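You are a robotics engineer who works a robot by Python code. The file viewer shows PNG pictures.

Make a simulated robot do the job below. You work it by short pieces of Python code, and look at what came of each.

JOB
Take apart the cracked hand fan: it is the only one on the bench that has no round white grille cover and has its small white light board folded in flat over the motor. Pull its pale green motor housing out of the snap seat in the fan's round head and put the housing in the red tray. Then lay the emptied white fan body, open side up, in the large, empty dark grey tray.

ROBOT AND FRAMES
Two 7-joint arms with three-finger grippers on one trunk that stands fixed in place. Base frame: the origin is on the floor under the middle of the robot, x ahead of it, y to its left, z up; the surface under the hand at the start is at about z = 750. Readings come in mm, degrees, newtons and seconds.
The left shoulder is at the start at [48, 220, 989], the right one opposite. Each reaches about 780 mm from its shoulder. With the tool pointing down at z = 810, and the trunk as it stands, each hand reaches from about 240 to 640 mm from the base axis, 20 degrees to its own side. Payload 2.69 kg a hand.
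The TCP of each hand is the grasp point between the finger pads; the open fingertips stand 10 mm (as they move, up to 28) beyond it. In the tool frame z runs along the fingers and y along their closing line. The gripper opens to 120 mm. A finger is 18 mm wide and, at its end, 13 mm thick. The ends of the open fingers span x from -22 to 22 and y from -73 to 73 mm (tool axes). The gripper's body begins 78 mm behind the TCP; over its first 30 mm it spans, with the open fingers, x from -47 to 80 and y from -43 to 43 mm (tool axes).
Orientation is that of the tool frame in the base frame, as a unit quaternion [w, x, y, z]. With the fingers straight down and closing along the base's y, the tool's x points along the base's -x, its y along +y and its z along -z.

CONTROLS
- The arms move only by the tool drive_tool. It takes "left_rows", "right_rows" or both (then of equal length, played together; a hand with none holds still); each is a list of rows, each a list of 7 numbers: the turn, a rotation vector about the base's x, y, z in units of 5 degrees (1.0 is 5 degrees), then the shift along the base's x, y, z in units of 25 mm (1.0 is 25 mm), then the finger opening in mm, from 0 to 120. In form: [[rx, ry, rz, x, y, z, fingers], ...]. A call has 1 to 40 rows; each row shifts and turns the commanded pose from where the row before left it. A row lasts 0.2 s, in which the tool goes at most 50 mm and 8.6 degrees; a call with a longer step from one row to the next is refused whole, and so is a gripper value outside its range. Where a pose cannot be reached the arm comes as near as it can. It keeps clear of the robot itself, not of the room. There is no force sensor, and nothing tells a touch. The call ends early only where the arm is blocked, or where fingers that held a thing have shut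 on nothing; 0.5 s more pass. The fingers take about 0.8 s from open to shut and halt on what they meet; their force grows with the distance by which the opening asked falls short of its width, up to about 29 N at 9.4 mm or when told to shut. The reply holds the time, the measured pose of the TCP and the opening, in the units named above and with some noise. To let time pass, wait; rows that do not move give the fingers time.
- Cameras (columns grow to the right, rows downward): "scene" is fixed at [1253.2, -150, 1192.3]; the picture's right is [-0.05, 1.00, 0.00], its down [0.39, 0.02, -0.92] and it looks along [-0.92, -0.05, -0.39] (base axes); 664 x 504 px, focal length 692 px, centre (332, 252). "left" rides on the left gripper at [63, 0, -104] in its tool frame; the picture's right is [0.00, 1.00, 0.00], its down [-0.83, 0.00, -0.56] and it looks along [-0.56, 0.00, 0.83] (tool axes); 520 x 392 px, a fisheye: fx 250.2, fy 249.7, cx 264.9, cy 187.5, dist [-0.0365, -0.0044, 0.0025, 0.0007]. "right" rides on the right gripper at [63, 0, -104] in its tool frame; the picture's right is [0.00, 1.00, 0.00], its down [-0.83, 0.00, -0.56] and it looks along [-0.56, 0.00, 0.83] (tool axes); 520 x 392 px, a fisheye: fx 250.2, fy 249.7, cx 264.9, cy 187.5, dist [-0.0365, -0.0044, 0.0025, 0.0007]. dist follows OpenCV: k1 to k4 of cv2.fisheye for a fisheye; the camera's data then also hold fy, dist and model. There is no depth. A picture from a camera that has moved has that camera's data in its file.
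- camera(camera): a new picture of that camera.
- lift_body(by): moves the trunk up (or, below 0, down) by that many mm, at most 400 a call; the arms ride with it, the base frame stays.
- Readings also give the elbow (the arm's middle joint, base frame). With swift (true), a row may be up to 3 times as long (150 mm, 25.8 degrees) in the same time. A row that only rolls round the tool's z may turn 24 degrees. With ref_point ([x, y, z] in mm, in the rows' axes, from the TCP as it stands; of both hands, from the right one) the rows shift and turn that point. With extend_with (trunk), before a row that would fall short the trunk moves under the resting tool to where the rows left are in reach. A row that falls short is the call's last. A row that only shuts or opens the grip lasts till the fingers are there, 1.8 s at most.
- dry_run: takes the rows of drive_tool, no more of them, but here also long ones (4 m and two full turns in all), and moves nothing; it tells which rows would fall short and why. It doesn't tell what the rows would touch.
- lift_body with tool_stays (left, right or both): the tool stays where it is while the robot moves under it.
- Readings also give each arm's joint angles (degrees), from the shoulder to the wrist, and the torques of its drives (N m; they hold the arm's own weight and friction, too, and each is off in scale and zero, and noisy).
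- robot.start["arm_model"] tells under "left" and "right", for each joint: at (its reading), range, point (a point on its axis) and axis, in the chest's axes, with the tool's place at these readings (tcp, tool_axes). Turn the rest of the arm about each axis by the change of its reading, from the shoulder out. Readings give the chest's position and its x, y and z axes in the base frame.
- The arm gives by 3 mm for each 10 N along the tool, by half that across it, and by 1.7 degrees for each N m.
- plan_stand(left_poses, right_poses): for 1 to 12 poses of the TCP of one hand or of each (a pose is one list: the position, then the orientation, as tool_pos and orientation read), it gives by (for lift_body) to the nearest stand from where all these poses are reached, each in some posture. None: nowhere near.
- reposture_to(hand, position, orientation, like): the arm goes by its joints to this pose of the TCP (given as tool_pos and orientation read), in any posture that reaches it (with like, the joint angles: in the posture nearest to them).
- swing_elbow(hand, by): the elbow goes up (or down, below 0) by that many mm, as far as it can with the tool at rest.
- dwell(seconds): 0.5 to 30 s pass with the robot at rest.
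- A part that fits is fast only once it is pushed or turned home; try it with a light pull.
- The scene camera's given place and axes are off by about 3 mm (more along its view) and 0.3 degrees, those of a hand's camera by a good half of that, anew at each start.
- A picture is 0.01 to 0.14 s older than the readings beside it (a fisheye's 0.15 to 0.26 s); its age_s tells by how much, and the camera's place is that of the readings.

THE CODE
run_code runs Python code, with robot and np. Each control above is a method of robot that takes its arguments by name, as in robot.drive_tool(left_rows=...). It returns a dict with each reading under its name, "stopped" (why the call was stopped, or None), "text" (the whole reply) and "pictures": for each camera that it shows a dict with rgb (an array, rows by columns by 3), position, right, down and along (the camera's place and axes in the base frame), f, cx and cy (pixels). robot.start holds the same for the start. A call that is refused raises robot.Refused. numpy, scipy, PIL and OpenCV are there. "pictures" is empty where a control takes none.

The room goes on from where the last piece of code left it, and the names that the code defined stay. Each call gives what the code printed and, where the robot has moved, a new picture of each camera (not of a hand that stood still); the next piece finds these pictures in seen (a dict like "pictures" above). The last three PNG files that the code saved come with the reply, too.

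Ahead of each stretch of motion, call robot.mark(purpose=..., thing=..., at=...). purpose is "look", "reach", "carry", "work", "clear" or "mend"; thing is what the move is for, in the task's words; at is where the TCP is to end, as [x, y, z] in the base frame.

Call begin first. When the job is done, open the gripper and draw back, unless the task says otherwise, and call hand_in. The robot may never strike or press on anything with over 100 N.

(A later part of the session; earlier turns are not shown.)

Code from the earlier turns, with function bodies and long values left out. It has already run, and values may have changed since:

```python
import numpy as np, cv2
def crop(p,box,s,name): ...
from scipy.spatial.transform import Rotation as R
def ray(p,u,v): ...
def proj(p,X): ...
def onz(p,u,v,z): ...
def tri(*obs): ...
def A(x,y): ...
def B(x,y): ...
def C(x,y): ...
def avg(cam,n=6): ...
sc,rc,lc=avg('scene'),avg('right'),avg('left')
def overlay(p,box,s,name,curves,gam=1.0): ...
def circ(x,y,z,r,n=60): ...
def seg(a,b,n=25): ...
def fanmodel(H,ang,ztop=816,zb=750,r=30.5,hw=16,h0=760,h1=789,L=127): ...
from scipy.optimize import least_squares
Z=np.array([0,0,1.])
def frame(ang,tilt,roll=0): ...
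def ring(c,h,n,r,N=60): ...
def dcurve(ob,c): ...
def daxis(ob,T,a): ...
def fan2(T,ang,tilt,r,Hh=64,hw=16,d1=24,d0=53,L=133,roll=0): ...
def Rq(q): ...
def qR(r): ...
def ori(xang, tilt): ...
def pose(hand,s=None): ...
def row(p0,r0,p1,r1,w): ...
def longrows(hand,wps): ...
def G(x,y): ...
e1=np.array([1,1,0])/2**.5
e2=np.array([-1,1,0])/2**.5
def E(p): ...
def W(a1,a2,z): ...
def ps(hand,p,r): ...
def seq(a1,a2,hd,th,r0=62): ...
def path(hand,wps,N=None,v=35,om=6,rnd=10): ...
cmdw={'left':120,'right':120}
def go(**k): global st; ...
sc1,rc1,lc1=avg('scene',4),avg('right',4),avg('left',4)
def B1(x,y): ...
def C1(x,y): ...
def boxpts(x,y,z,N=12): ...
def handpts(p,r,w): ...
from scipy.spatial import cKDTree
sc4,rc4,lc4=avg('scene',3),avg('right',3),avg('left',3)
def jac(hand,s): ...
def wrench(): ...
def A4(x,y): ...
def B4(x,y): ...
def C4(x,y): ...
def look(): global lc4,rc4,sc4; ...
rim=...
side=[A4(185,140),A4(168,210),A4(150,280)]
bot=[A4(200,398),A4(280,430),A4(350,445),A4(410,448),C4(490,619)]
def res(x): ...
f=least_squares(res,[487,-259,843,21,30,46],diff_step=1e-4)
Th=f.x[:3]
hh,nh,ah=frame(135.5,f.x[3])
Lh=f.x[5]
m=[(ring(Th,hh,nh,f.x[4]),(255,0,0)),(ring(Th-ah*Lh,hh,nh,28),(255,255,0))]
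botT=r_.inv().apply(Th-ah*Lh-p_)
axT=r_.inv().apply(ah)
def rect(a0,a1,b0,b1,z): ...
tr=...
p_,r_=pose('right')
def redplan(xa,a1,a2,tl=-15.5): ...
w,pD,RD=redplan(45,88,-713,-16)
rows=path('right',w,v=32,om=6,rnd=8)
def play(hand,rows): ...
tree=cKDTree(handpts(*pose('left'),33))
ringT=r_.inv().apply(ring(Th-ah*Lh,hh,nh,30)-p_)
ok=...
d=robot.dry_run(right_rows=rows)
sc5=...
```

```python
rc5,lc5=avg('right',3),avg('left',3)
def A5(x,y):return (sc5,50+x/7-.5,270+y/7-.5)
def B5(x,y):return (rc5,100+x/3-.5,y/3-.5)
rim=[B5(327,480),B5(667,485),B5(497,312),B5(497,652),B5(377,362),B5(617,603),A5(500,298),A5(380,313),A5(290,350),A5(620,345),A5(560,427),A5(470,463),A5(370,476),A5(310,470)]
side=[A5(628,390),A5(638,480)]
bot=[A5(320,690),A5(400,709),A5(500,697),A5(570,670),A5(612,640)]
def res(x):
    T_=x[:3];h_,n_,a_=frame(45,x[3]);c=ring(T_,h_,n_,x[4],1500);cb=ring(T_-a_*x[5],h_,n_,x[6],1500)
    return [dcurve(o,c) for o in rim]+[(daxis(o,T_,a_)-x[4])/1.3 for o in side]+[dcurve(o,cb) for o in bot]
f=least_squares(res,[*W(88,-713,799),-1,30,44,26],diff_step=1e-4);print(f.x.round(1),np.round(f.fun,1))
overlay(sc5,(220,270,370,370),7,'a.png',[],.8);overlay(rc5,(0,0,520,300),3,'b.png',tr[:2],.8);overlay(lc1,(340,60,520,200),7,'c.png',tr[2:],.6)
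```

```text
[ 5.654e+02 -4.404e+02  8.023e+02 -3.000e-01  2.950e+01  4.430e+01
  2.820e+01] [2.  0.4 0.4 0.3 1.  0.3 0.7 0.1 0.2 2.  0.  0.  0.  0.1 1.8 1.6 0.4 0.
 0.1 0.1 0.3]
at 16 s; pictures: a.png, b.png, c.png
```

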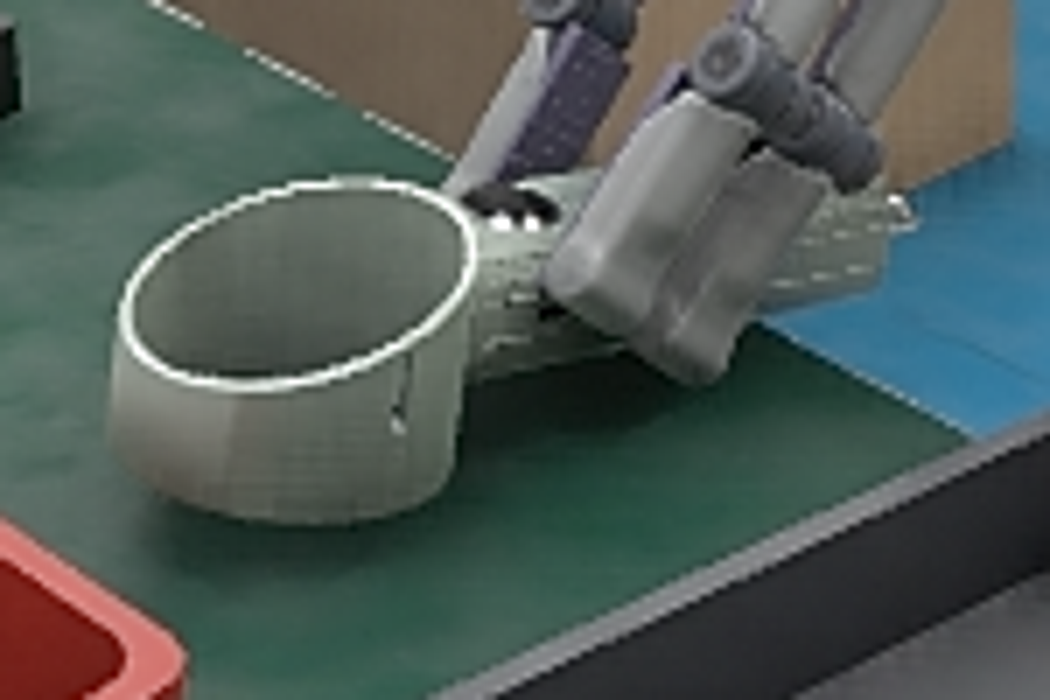

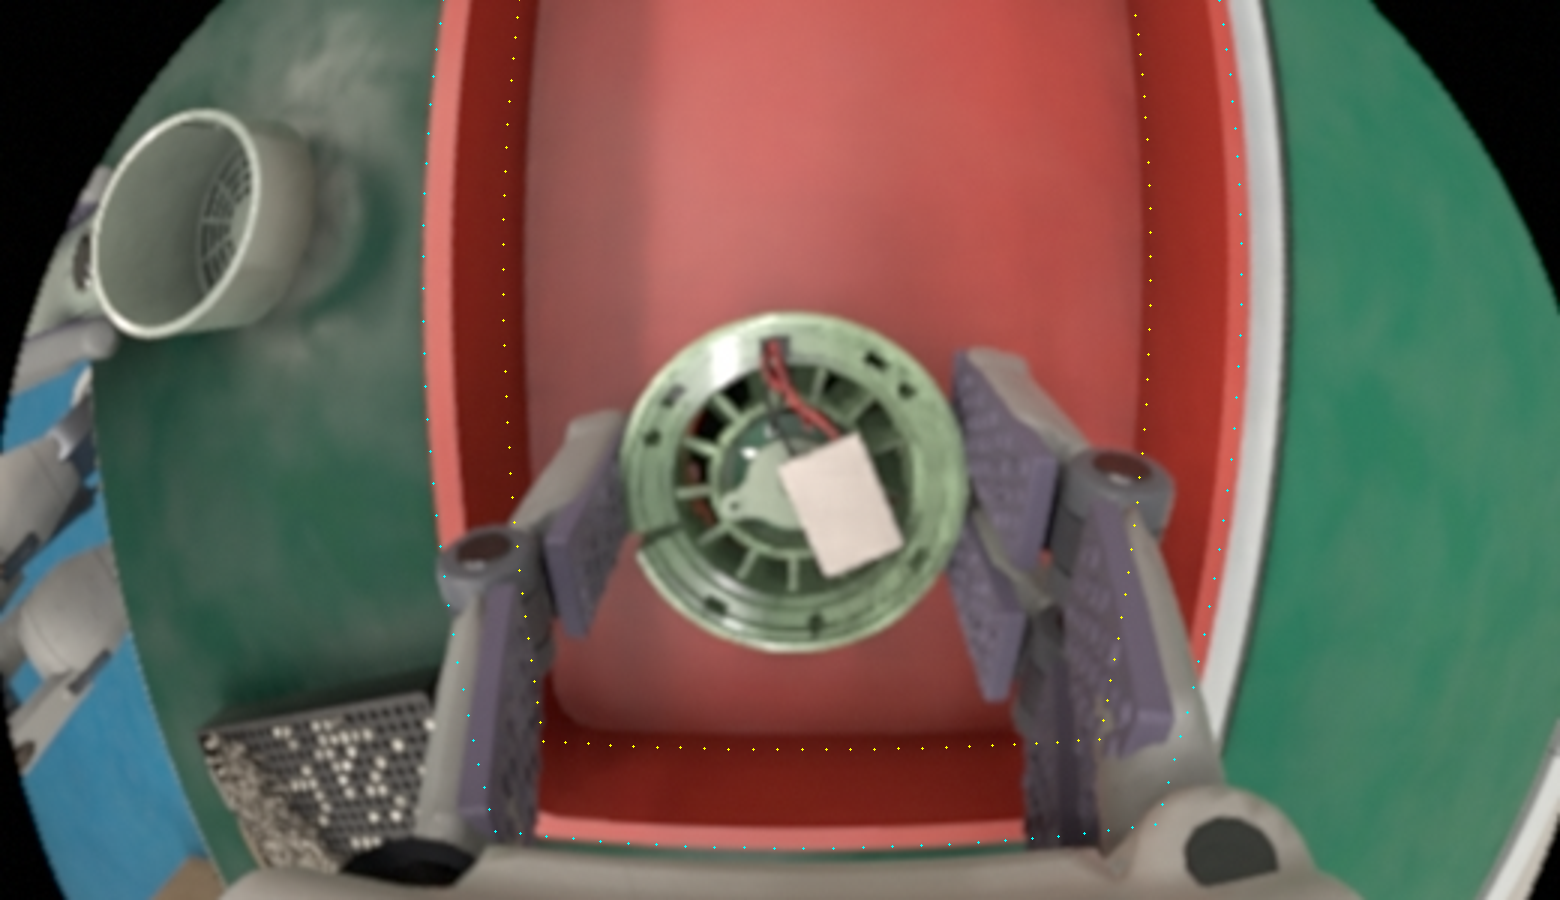

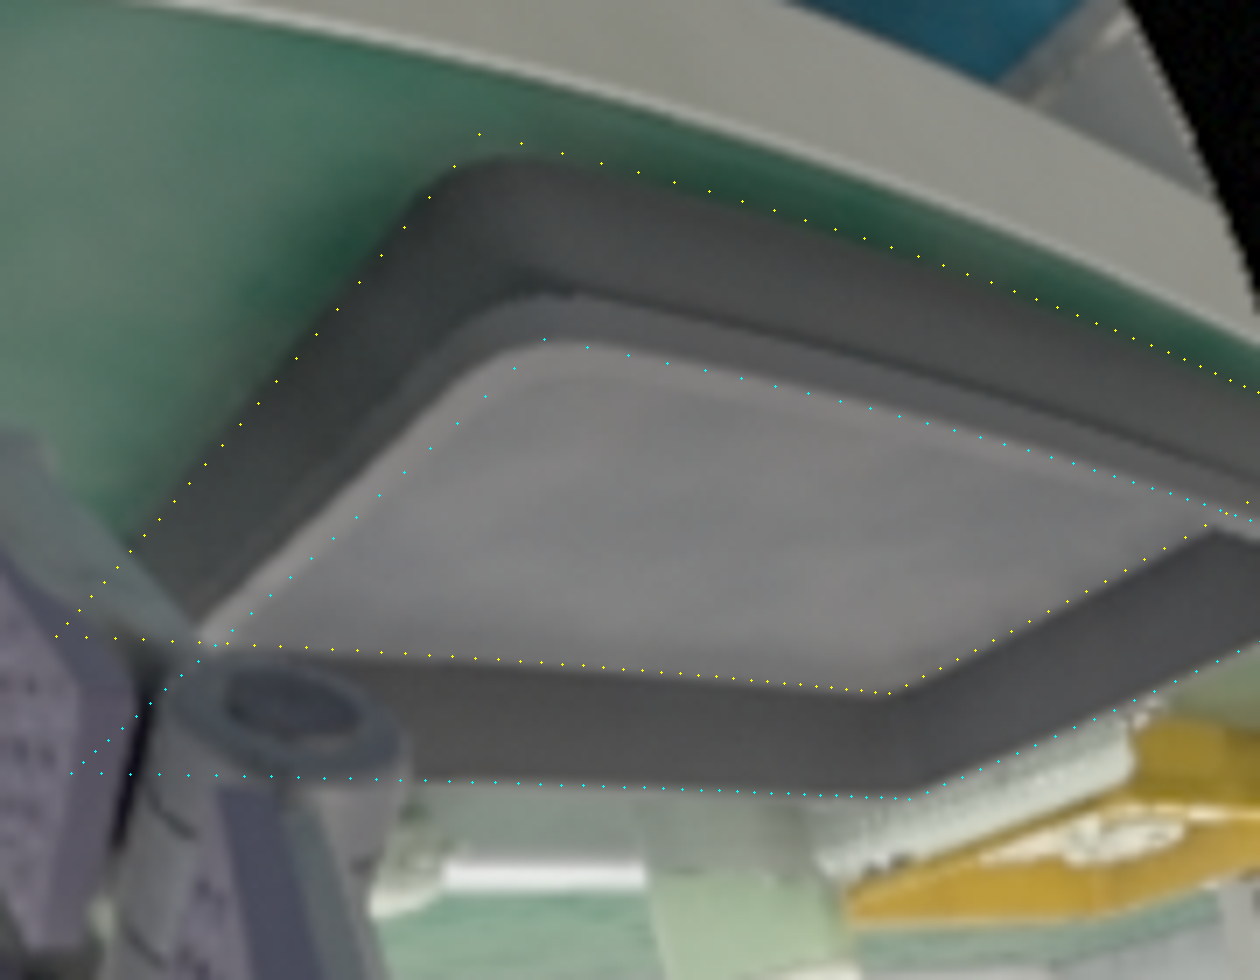

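```python
p,r=pose('right')
robot.mark(purpose='carry',thing='pale green motor housing, onto the red tray floor',at=[*map(float,p-Z*2.7)])
st=robot.drive_tool(right_rows=[[0,0,0,0,0,-2.7/25,0]]);print(st['right_tool_pos'],st['right_joint torques'])
p,r=pose('right');cmdw['right']=80
end=W(45,-620,915)
rows=[[0]*6+[80]]+path('right',[(p+Z*45-e1*6,r,80),(end,r,80)],v=38)
d=robot.dry_run(right_rows=rows);print(d['text'])
if 'every row' in d['text']:
    robot.mark(purpose='clear',thing='pale green motor housing in the red tray',at=[*map(float,end)])
    go(right_rows=rows)
```

```text
[564.4, -444.6, 806.6] [9.97, -2.37, -1.01, -3.6, 0.1, 0.52, -0.04]
every row is in reach
time_s: 19.0
left_tool_pos: [451.6, -223.1, 787.4]
left_orientation: [0.345, 0.35, 0.859, -0.142]
left_width: 33.2
left_joint angles: [129.5, -12.3, 66.2, 85.9, -119.7, -42.5, 76.6]
left_joint torques: [11.77, 2.23, 5.76, -1.88, -0.4, 0.18, -0.04]
left_elbow: [320.1, 132.0, 1050.2]
right_tool_pos: [469.1, -406.6, 911.7]
right_orientation: [-0.054, 0.915, 0.378, 0.131]
right_width: 80.0
right_joint angles: [163.0, 2.7, -47.6, 81.0, 46.7, -72.3, 77.8]
right_joint torques: [9.92, -5.01, -2.72, -3.67, 0.24, 0.01, 0.02]
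right_elbow: [255.1, -253.3, 1192.8]
right joints allow a turn about the tool's z of: [100.0, -260.0]
trunk travel left (down, up): [-359.0, 79.0]
chest position: [28.0, -1.1, 997.2]
chest axes: [[0.9099, 0.0001, -0.4147], [0.0, 1.0, 0.0002], [0.4147, -0.0001, 0.9099]]
at 19 s; pictures: scene, right
```

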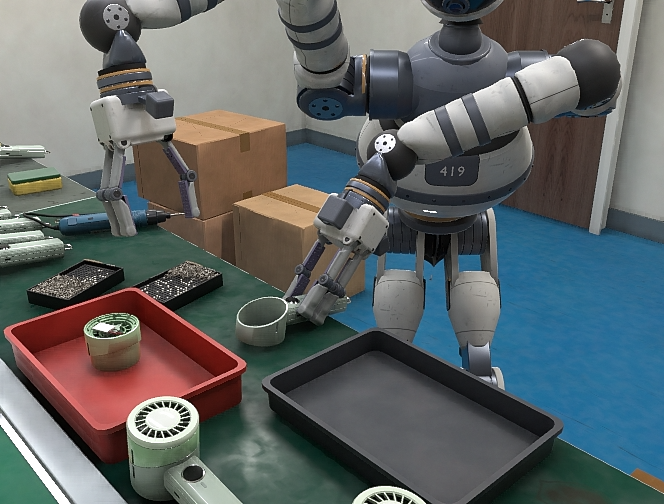

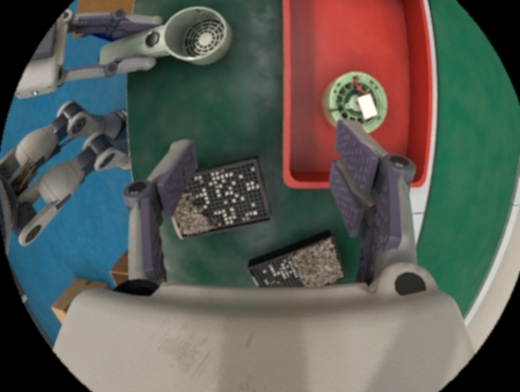

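```python
sc6,rc6,lc6=avg('scene',3),avg('right',3),avg('left',3)
def Bt(x,y):return (rc1,130+x/4-.5,20+y/4-.5)
def Ct(x,y):return (lc1,340+x/7-.5,60+y/7-.5)
for z in(779,781,783):
    print(z,'near inner',[E(onz(*o,z)) for o in[Bt(1120,107),Bt(1300,178),Bt(1480,262),Ct(640,383),Ct(1000,466)]],'far',[E(onz(*o,z)) for o in[Bt(1300,680),Ct(600,786)]])
T2=np.array([498.8,-270.5,818.5])
m=fan2(T2,135.5,11.5,30,Hh=63,hw=16.5,d1=19,d0=47)[1:]
h2,n2,a2_=frame(135.5,11.5);m.append((ring(T2+h2*138-a2_*33,h2,n2,12,30),(255,0,0)))
overlay(sc6,(220,270,370,370),7,'a.png',m,.8);overlay(rc6,(20,0,250,110),6,'b.png',m,.8);overlay(lc6,(100,0,440,320),3,'c.png',m,.8)
```

```text
779 near inner [array([ 293.9, -464.5]), array([ 356.8, -466.8]), array([ 450.5, -466.9]), array([ 296.9, -471.1]), array([ 375. , -471.5])] far [array([ 435.7, -633.6]), array([ 413.8, -640.8])]
781 near inner [array([ 292.6, -464.5]), array([ 354.9, -466.7]), array([ 447.7, -466.8]), array([ 293.9, -468. ]), array([ 370.4, -468.4])] far [array([ 433.1, -632. ]), array([ 408.4, -634.1])]
783 near inner [array([ 291.4, -464.5]), array([ 353.1, -466.7]), array([ 445. , -466.8]), array([ 291. , -464.8]), array([ 365.8, -465.3])] far [array([ 430.5, -630.4]), array([ 402.9, -627.4])]
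at 19 s; pictures: a.png, b.png, c.png
```

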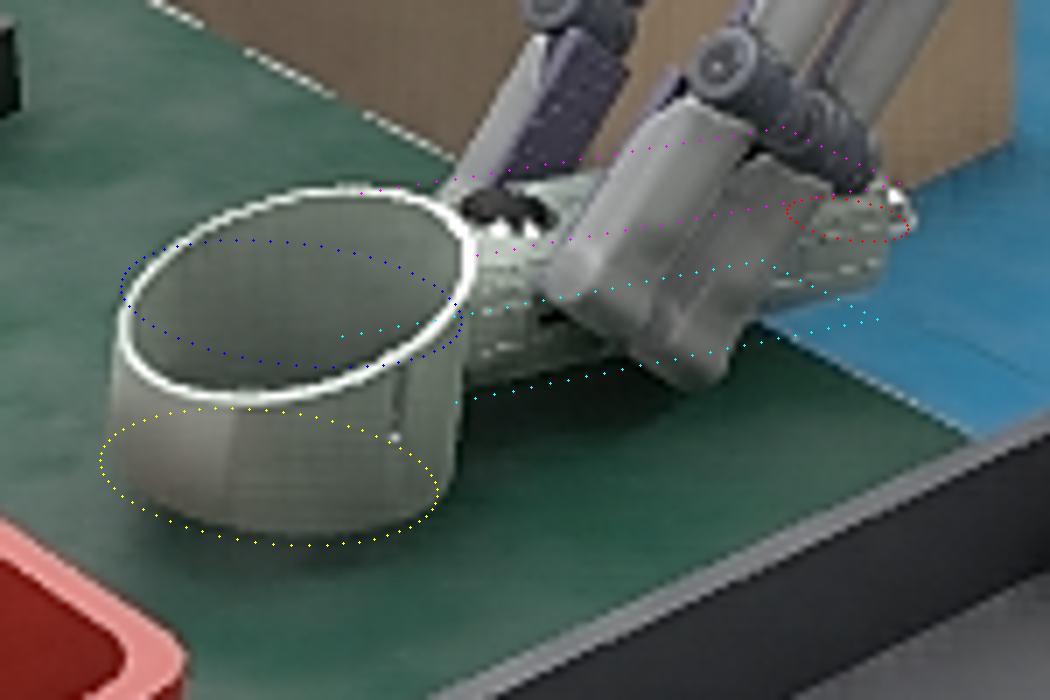

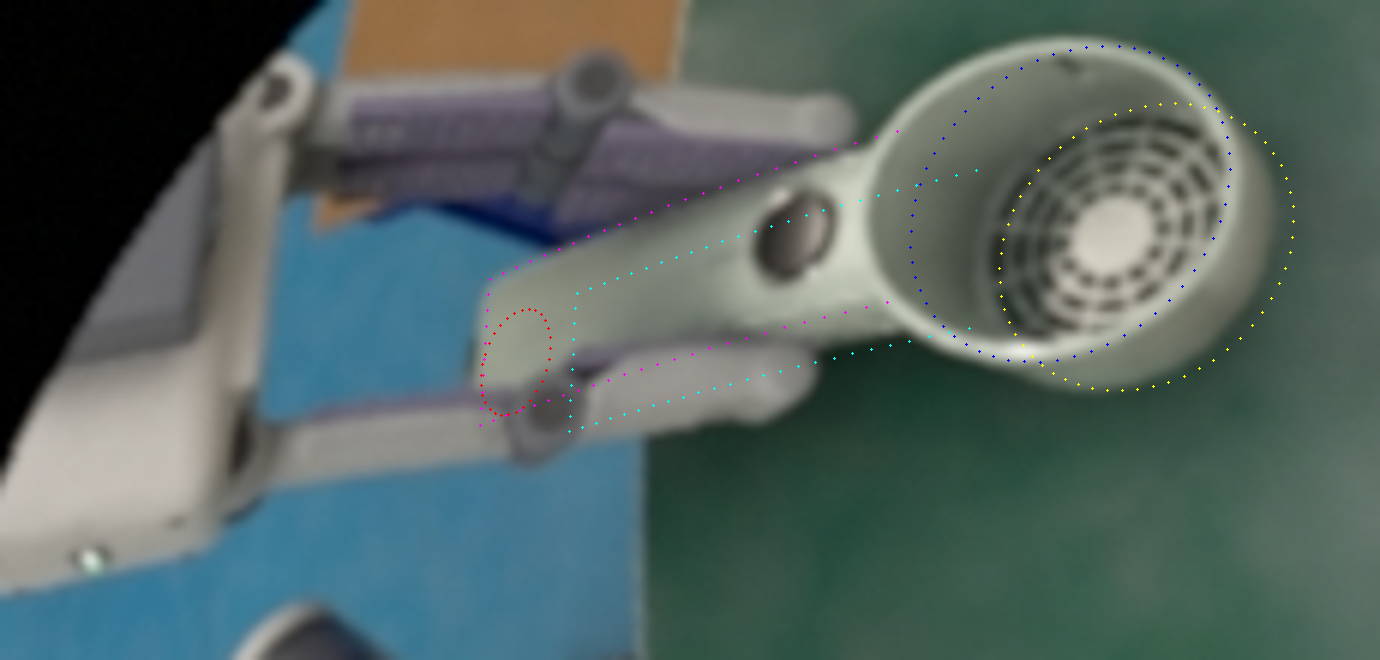

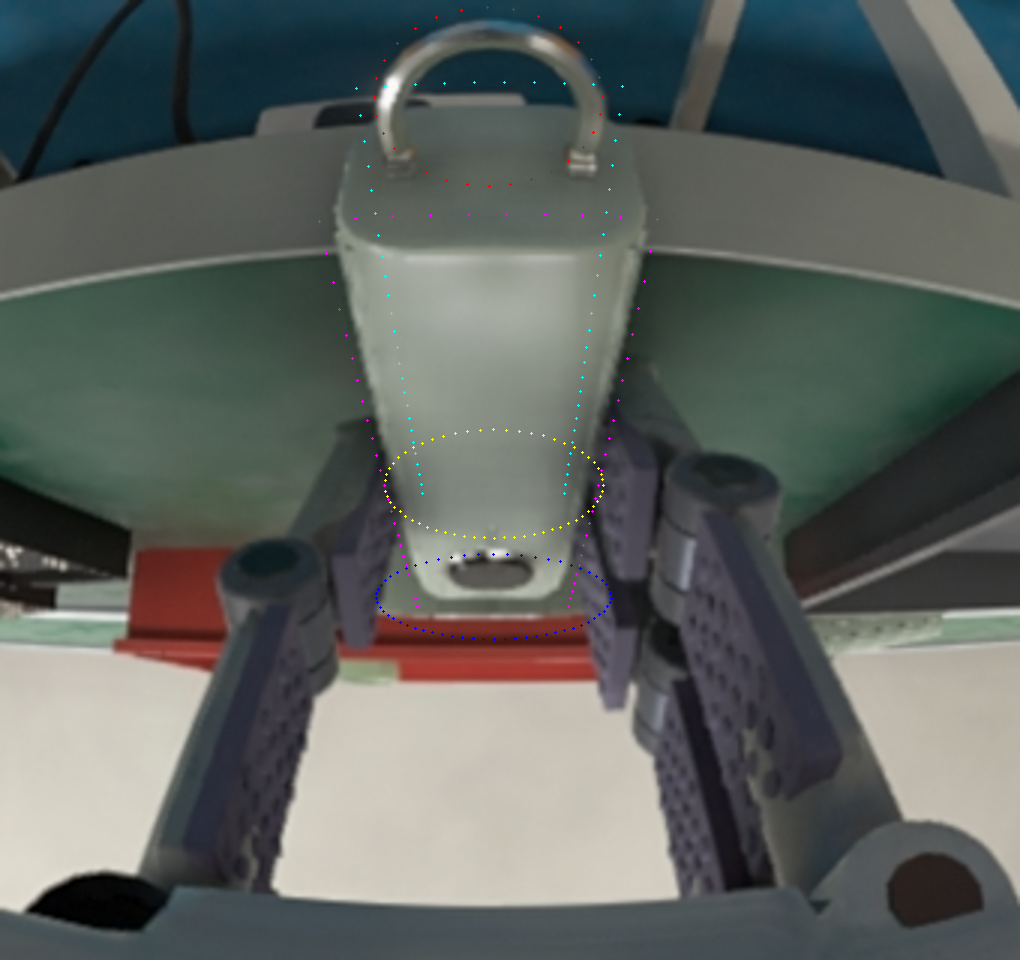

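```python
T2=np.array([499.4,-270.8,817.0]);h2,n2,a2_=frame(135.5,10)
pl,rl=pose('left')
body=np.vstack([ring(T2-a2_*62,h2,n2,26),ring(T2-a2_*56,h2,n2,30.5),ring(T2-a2_*38,h2,n2,30.5),ring(T2+h2*138-a2_*33,h2,n2,12.5,30)]+[seg(T2+h2*30+n2*s-a2_*d,T2+h2*133+n2*s-a2_*d) for s in(-16.5,16.5) for d in(19,48.5)])
bodyT=rl.inv().apply(body-pl);print('low now',body[:60,2].min(),body[:,2].min())
def greyplan(phi,th,m1,m2):
    RP=ori(225-phi,th);b=RP.apply(bodyT)
    pP=W(275+m1-(b@e1).min(),-467-m2-(b@e2).max(),754.5-b[:,2].min())
    RC=ori(225-phi,th+2);RM=ori((225-phi+135.5)/2,44)
    return [(pl+Z*54,rl,0),((pl+pP)/2*[1,1,0]+Z*845+e2*8,RM,0),(pP*[1,1,0]+Z*840,RC,0),(pP,RP,0)],pP,RP
for phi in(44,47,50):
  for th in(41.5,43,45):
    for m1 in(14,30):
        w,pP,RP=greyplan(phi,th,m1,8);b=pP+RP.apply(bodyT)
        print(phi,th,m1,pP.round(),'far margin',((b@e2).min()+631.5).round(1),'head low',b[:60,2].min().round(1),robot.dry_run(left_rows=path('left',w))['text'][:140])
```

```text
low now 751.4270666939029 746.1416163492062
44 41.5 14 [ 621. -130.  794.] far margin 16.4 head low 755.5 every row is in reach
44 41.5 30 [ 633. -119.  794.] far margin 16.4 head low 755.5 every row is in reach
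44 43 14 [ 621. -130.  795.] far margin 16.4 head low 758.3 every row is in reach
44 43 30 [ 632. -119.  795.] far margin 16.4 head low 758.3 every row is in reach
44 45 14 [ 620. -130.  797.] far margin 16.6 head low 762.0 every row is in reach
44 45 30 [ 631. -119.  797.] far margin 16.6 head low 762.0 every row is in reach
47 41.5 14 [ 621. -133.  794.] far margin 11.3 head low 755.5 every row is in reach
47 41.5 30 [ 633. -122.  794.] far margin 11.3 head low 755.5 every row is in reach
47 43 14 [ 621. -133.  795.] far margin 11.3 head low 758.3 every row is in reach
47 43 30 [ 632. -122.  795.] far margin 11.3 head low 758.3 every row is in reach
47 45 14 [ 620. -133.  797.] far margin 11.5 head low 762.0 every row is in reach
47 45 30 [ 631. -122.  797.] far margin 11.5 head low 762.0 every row is in reach
50 41.5 14 [ 621. -137.  794.] far margin 6.5 head low 755.5 every row is in reach
50 41.5 30 [ 633. -125.  794.] far margin 6.5 head low 755.5 every row is in reach
50 43 14 [ 621. -137.  795.] far margin 6.5 head low 758.3 every row is in reach
50 43 30 [ 632. -125.  795.] far margin 6.5 head low 758.3 every row is in reach
50 45 14 [ 620. -137.  797.] far margin 6.7 head low 762.0 every row is in reach
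50 45 30 [ 631. -125.  797.] far margin 6.7 head low 762.0 every row is in reach
at 19 s; pictures: scene
```

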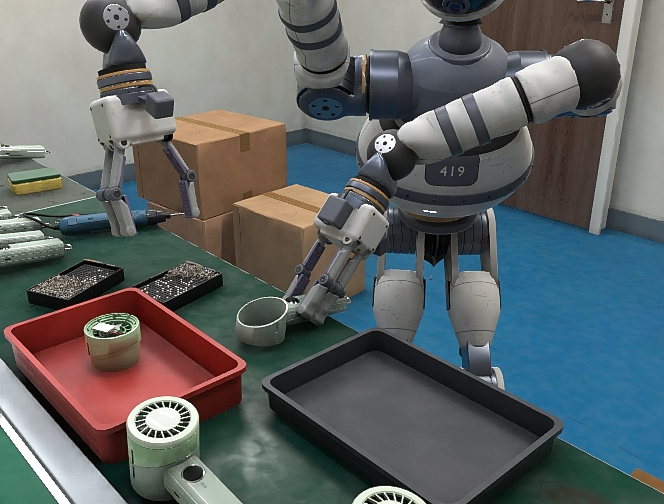

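```python
w,pP,RP=greyplan(44,41.3,26,11)
d=robot.dry_run(left_rows=path('left',w));print(pP,d['text'])
rows=path('left',w[:3],v=36,rnd=9);ok=True
for p,r in play('left',rows):
    b=np.vstack([p+r.apply(bodyT),handpts(p,r,33)]);o=b[(b@e1)>262]
    lo=o[:,2].min() if len(o) else 999
    print(E(p),p[2].round(),round(lo));ok&=lo>790
if ok and 'every row' in d['text']:
    robot.mark(purpose='carry',thing='emptied white fan body, to the dark grey tray',at=[*map(float,pP)])
    go(left_rows=rows)
    sc7,lc7=avg('scene',3),avg('left',3);p,r=pose('left');b=p+r.apply(bodyT)
    print('extent e1',(b@e1).min(),(b@e1).max(),'e2',(b@e2).min(),(b@e2).max())
    tg=[(rect(275,521,-631.5,-467,782),(0,255,255)),(rect(275,521,-631.5,-467,754.5),(255,255,0)),(b,(255,0,0))]
    overlay(sc7,(250,230,580,504),4,'a.png',tg,.8);overlay(lc7,(0,0,520,300),3,'b.png',tg,.7)
```

```text
[ 632.16901876 -123.72686549  793.33773739] left hand would fall short: row 15 (row 15: joint 2 at its end (1 is at the shoulder); short by 12.0 mm and 1.0 degrees; the last pose is in reach with the trunk moved by -200.0 mm; with extend_with the robot looks for a place from which the rows are in reach)
[ 161.6 -477.1] 800.0 999
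[ 161.6 -477.1] 819.0 999
[ 164.6 -477.7] 838.0 999
[ 182.8 -481.5] 842.0 999
[ 205.4 -486.2] 843.0 999
[ 229.2 -491.2] 844.0 808
[ 253.4 -496.4] 845.0 809
[ 277.  -503.9] 844.0 803
[ 299.4 -512.2] 843.0 802
[ 319.7 -519.7] 842.0 801
[ 337.  -526.2] 841.0 800
[ 350.6 -531.2] 840.0 800
[ 359.5 -534.5] 840.0 799
at 19 s; pictures: scene
```

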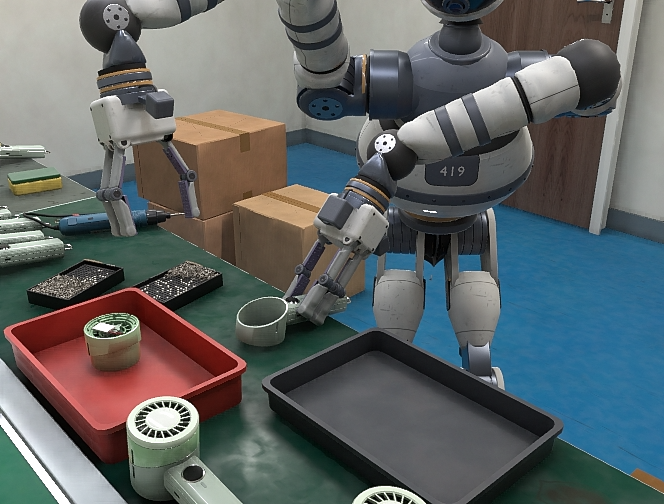

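```python
for phi in(45,47,49):
    for m1 in(14,24,36):
        out=[]
        for m2 in(8,10,12,15):
            w,pP,RP=greyplan(phi,42,m1,m2)
            out.append('every row' in robot.dry_run(left_rows=path('left',w))['text'])
        print(phi,m1,out)
```

```text
45 14 [True, True, False, False]
45 24 [True, True, True, False]
45 36 [True, True, True, False]
47 14 [True, True, True, False]
47 24 [True, True, True, False]
47 36 [True, True, True, True]
49 14 [True, True, True, True]
49 24 [True, True, True, True]
49 36 [True, True, True, True]
at 19 s; pictures: scene
```

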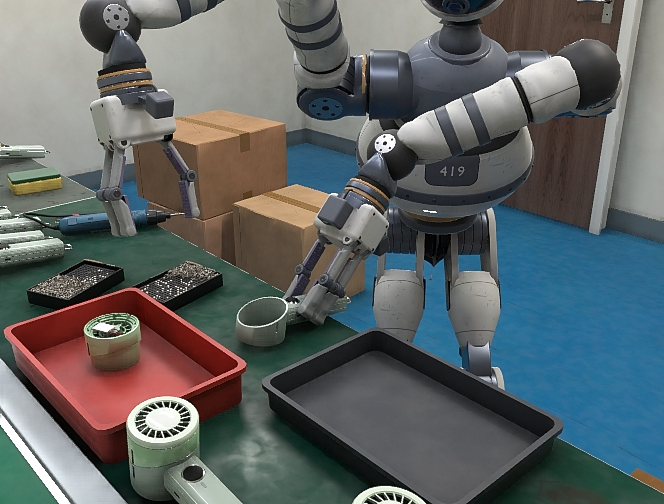

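```python
w,pP,RP=greyplan(47.5,42,36,9)
d=robot.dry_run(left_rows=path('left',w));print(pP,d['text'])
rows=path('left',w[:3],v=36,rnd=9);ok=True
for p,r in play('left',rows):
    b=np.vstack([p+r.apply(bodyT),handpts(p,r,33)]);o=b[(b@e1)>262]
    lo=o[:,2].min() if len(o) else 999
    ok&=lo>790
d2=robot.dry_run(left_rows=rows);print(ok,d2['text'])
if ok and 'every row' in d['text'] and 'every row' in d2['text']:
    robot.mark(purpose='carry',thing='emptied white fan body, to the dark grey tray',at=[*map(float,pP)])
    go(left_rows=rows)
    sc7,lc7=avg('scene',3),avg('left',3);p,r=pose('left');b=p+r.apply(bodyT)
    print('extent e1',(b@e1).min(),(b@e1).max(),'e2',(b@e2).min(),(b@e2).max())
    tg=[(rect(275,521,-631.5,-467,782),(0,255,255)),(rect(275,521,-631.5,-467,754.5),(255,255,0)),(b,(255,0,0))]
    overlay(sc7,(250,230,580,504),4,'a.png',tg,.8);overlay(lc7,(0,0,520,300),3,'b.png',tg,.7)
```

```text
[ 637.46653161 -119.06206858  794.02907848] every row is in reach
True every row is in reach
time_s: 21.9
left_tool_pos: [636.2, -118.9, 838.4]
left_orientation: [0.377, 0.019, 0.926, -0.009]
left_width: 33.2
left_joint angles: [125.4, -20.9, 65.0, 38.8, -101.9, -57.6, 68.2]
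left_joint torques: [15.83, 1.71, 3.2, -4.03, -1.07, 0.51, -0.01]
left_elbow: [307.8, 90.5, 1025.4]
right_tool_pos: [469.2, -406.6, 911.7]
right_orientation: [-0.054, 0.915, 0.378, 0.128]
right_width: 80.0
right_joint angles: [163.1, 2.6, -47.7, 80.8, 46.6, -72.5, 77.9]
right_joint torques: [9.53, -4.12, -2.46, -4.5, 0.33, -0.1, -0.01]
right_elbow: [257.3, -252.6, 1191.3]
left joints allow a turn about the tool's z of: [10.0, -110.0]
trunk travel left (down, up): [-359.0, 79.0]
chest position: [31.5, 0.5, 996.3]
chest axes: [[0.909, 0.0, -0.4168], [0.0, 1.0, 0.0001], [0.4168, 0.0, 0.909]]
extent e1 310.84266720691727 447.9986792735821 e2 -621.6277609095523 -475.9191221589781
at 22 s; pictures: scene, left, a.png, b.png
```

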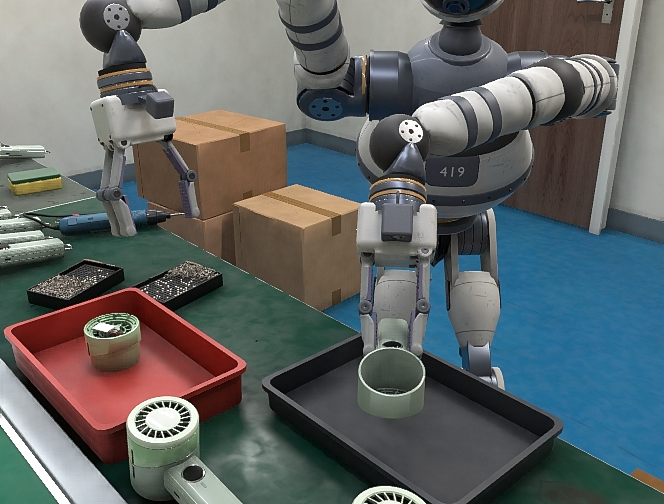

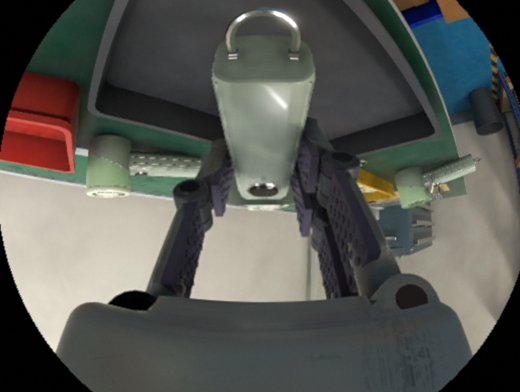

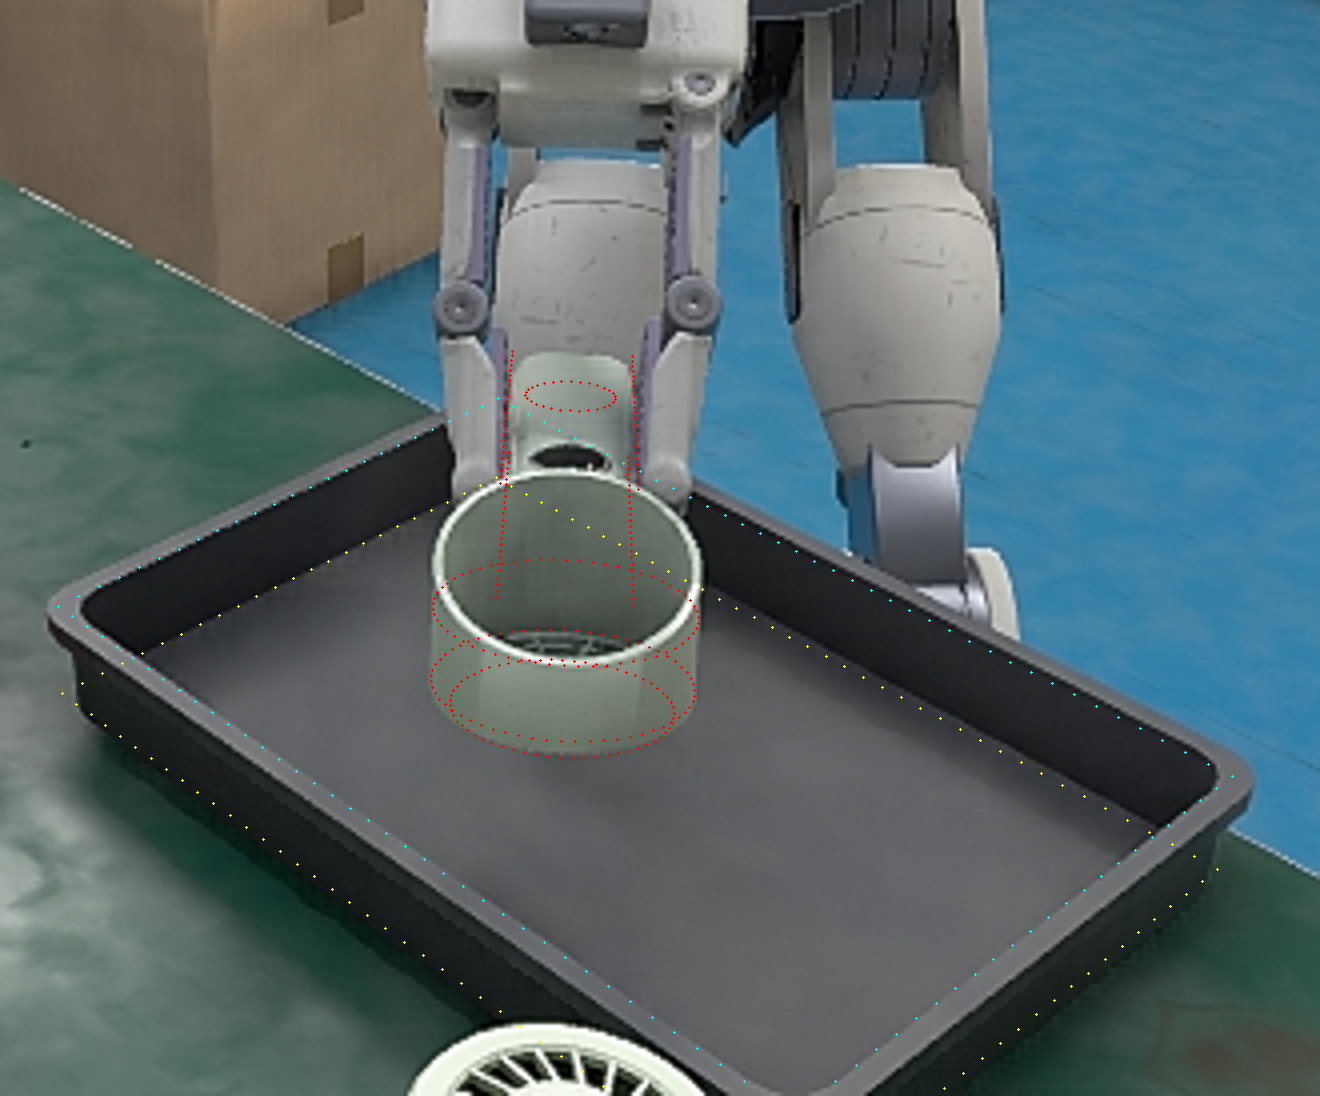

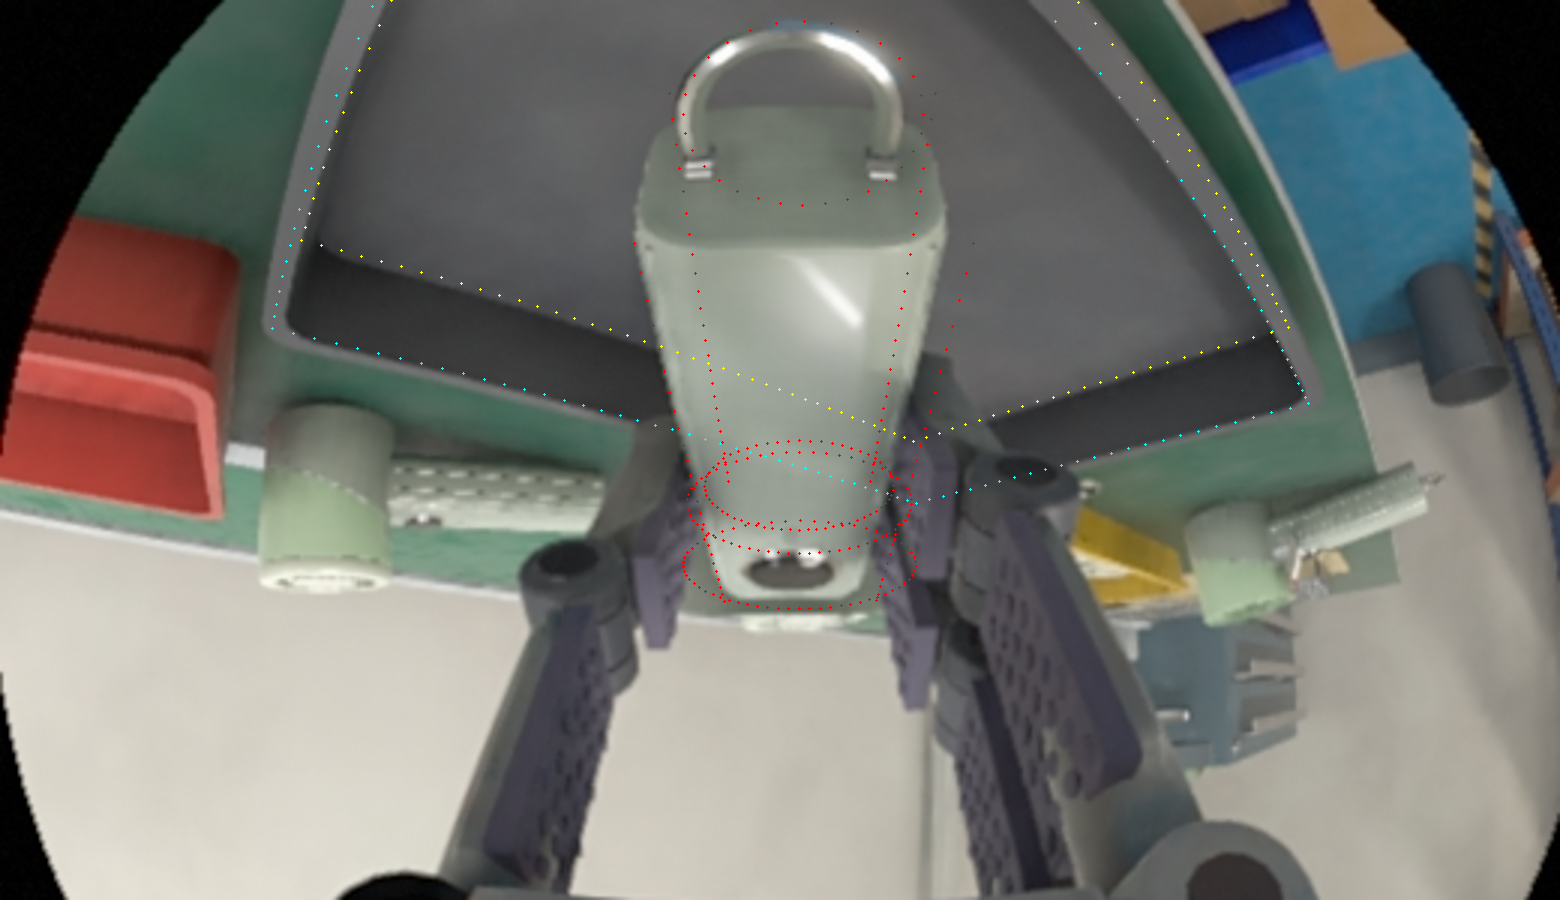

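```python
w,pP,RP=greyplan(47.5,41.3,36,10);pP=pP-Z*0.5
rows=path('left',[(pP,RP,0)],N=5)
d=robot.dry_run(left_rows=rows);print(pP,d['text'])
if 'every row' in d['text']:
    robot.mark(purpose='carry',thing='emptied white fan body, onto the dark grey tray floor',at=[*map(float,pP)])
    go(left_rows=rows)
    sc7,lc7=avg('scene',3),avg('left',3);p,r=pose('left');b=p+r.apply(bodyT)
    print('extent e2',(b@e2).min(),(b@e2).max(),'low',b[:60,2].min(),b[:,2].min())
    overlay(sc7,(250,260,580,504),4,'a.png',[],.8);overlay(lc7,(0,0,520,300),3,'b.png',tg[:2],.7)
```

```text
[ 638.48620723 -119.78255252  792.83773739] every row is in reach
time_s: 23.9
left_tool_pos: [640.1, -119.1, 793.8]
left_orientation: [0.354, 0.021, 0.935, -0.008]
left_width: 33.2
left_joint angles: [110.9, -23.4, 89.4, 27.6, -126.6, -61.8, 58.1]
left_joint torques: [16.59, -0.37, 2.74, -0.04, -0.83, 0.62, -0.06]
left_elbow: [303.5, 78.8, 972.3]
right_tool_pos: [469.1, -406.7, 911.6]
right_orientation: [-0.054, 0.915, 0.378, 0.128]
right_width: 80.0
right_joint angles: [163.0, 2.6, -47.6, 80.8, 46.6, -72.4, 77.9]
right_joint torques: [9.97, -4.7, -2.76, -4.03, 0.36, 0.02, 0.01]
right_elbow: [255.4, -255.0, 1194.9]
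left joints allow a turn about the tool's z of: [230.0, -110.0]
trunk travel left (down, up): [-359.0, 79.0]
chest position: [31.4, 0.5, 996.8]
chest axes: [[0.9094, 0.0, -0.4158], [0.0, 1.0, 0.0], [0.4158, 0.0, 0.9094]]
extent e2 -623.7994665503344 -477.6616110824128 low 755.6985015656852 754.7910061786073
at 24 s; pictures: scene, left, a.png, b.png
```

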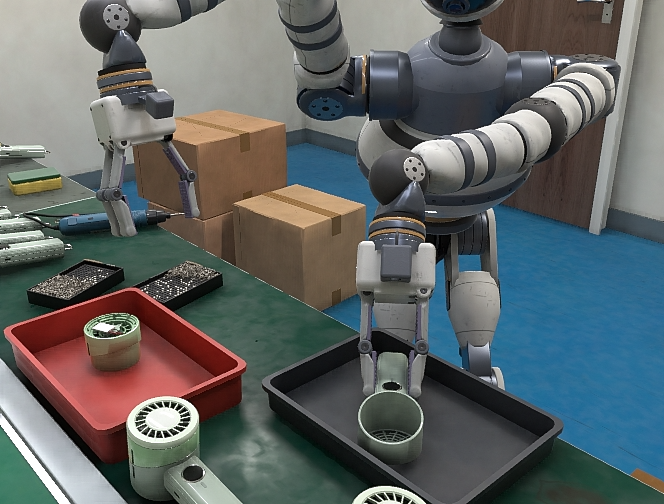

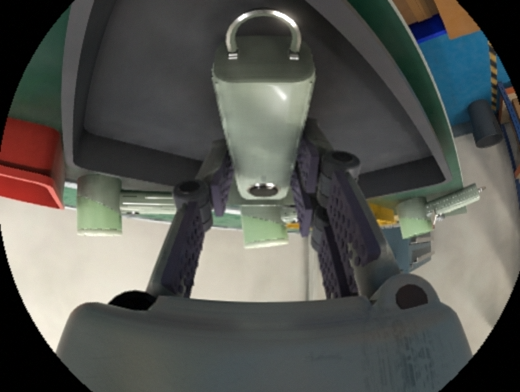

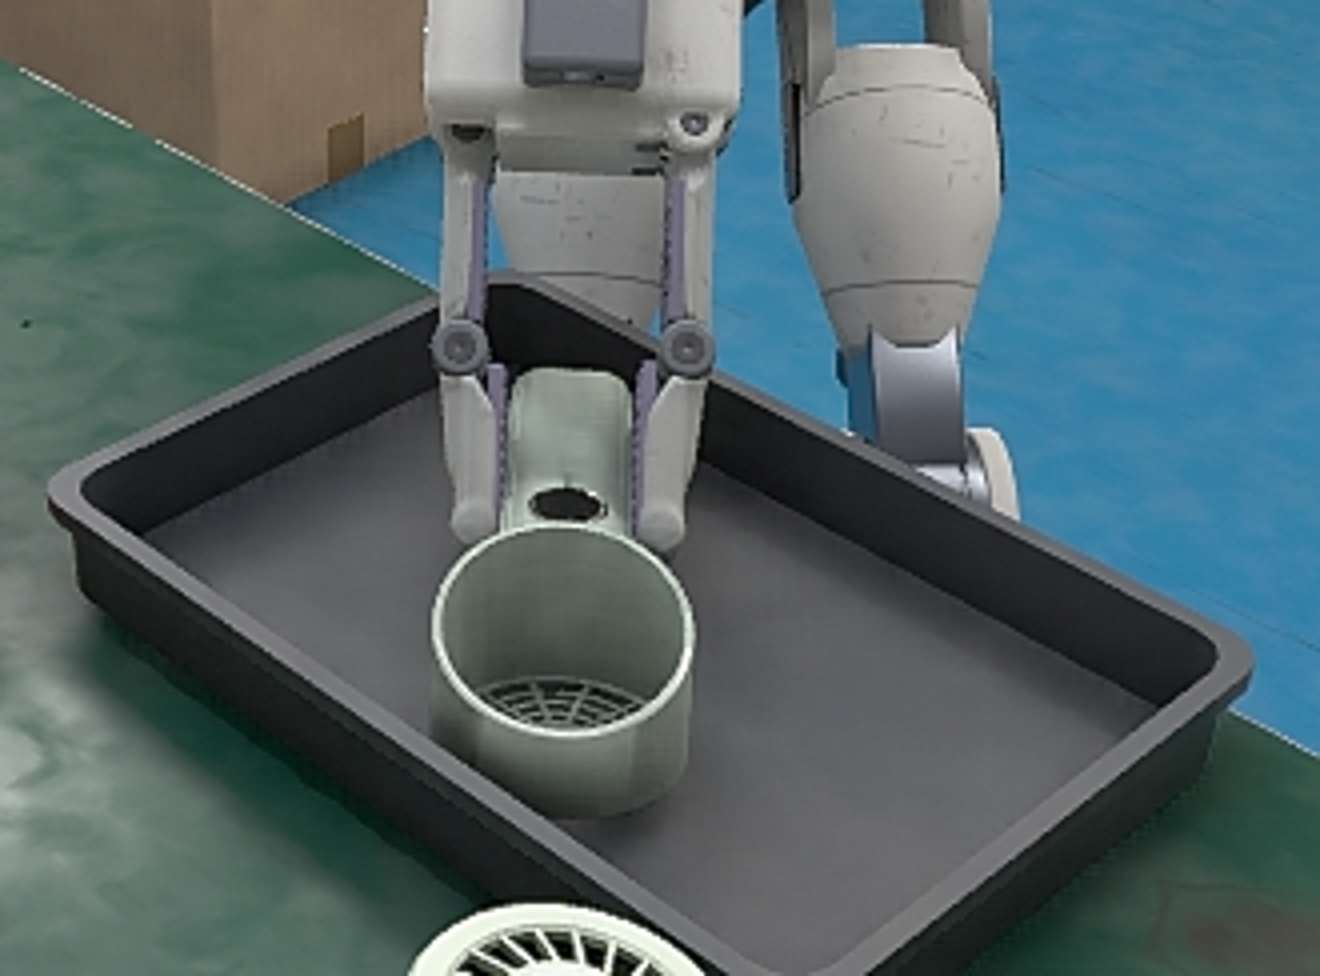

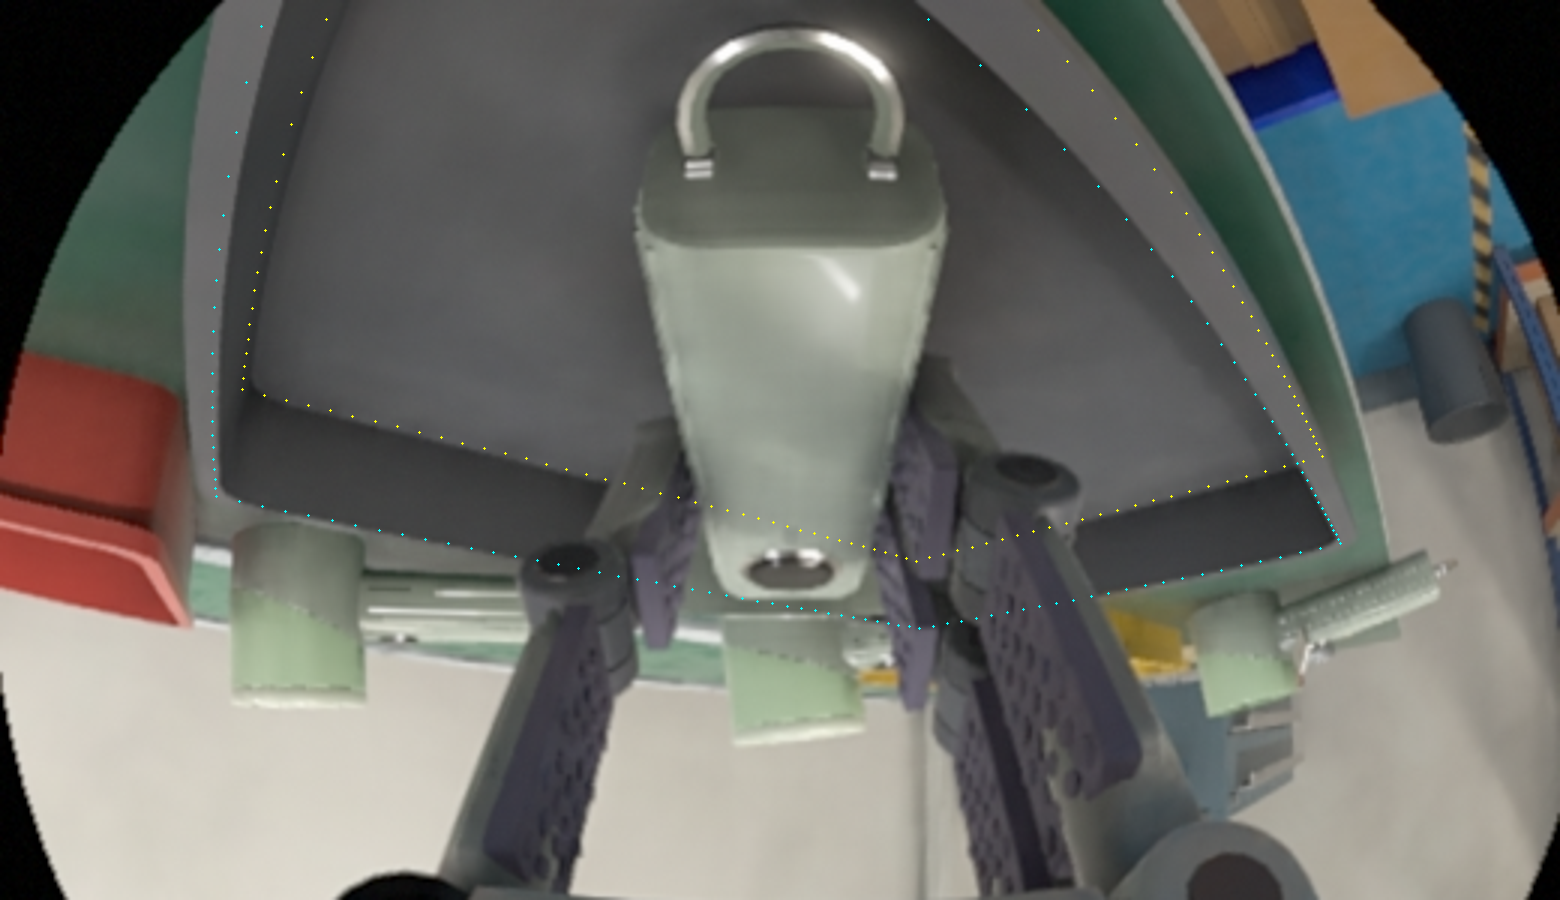

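```python
p,r=pose('left');cmdw['left']=54
end=np.array([530,-60,915.])
rows=[[0]*6+[54]]+path('left',[(p+[-36,2,52],r,54),(end,r,80)],v=38)
d=robot.dry_run(left_rows=rows);print(d['text'])
if 'every row' in d['text']:
    robot.mark(purpose='clear',thing='emptied white fan body in the dark grey tray',at=[*map(float,end)])
    go(left_rows=rows)
    sc8=avg('scene',4)
    overlay(sc8,(0,200,600,504),2,'a.png',[],.8);overlay(sc,(0,200,600,504),2,'b.png',[],.8);overlay(avg('left',3),(120,20,440,280),4,'c.png',[],.8)
```

```text
every row is in reach
time_s: 26.4
left_tool_pos: [529.3, -60.7, 914.7]
left_orientation: [0.355, 0.022, 0.935, -0.008]
left_width: 79.2
left_joint angles: [124.3, 3.4, 96.7, 87.9, -121.7, -91.2, 79.8]
left_joint torques: [14.59, 0.85, 6.95, -1.14, -0.95, 0.04, -0.1]
left_elbow: [337.1, 208.0, 1043.4]
right_tool_pos: [469.2, -406.7, 911.4]
right_orientation: [-0.055, 0.915, 0.378, 0.128]
right_width: 80.0
right_joint angles: [163.1, 2.6, -47.7, 80.8, 46.6, -72.5, 77.9]
right_joint torques: [10.06, -4.72, -2.81, -4.15, 0.32, 0.07, 0.0]
right_elbow: [255.4, -255.0, 1194.9]
left joints allow a turn about the tool's z of: [260.0, -120.0]
trunk travel left (down, up): [-359.0, 79.0]
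chest position: [31.5, 0.4, 996.4]
chest axes: [[0.9091, 0.0, -0.4167], [0.0, 1.0, 0.0001], [0.4167, 0.0, 0.9091]]
at 26 s; pictures: scene, left, a.png, b.png, c.png
```

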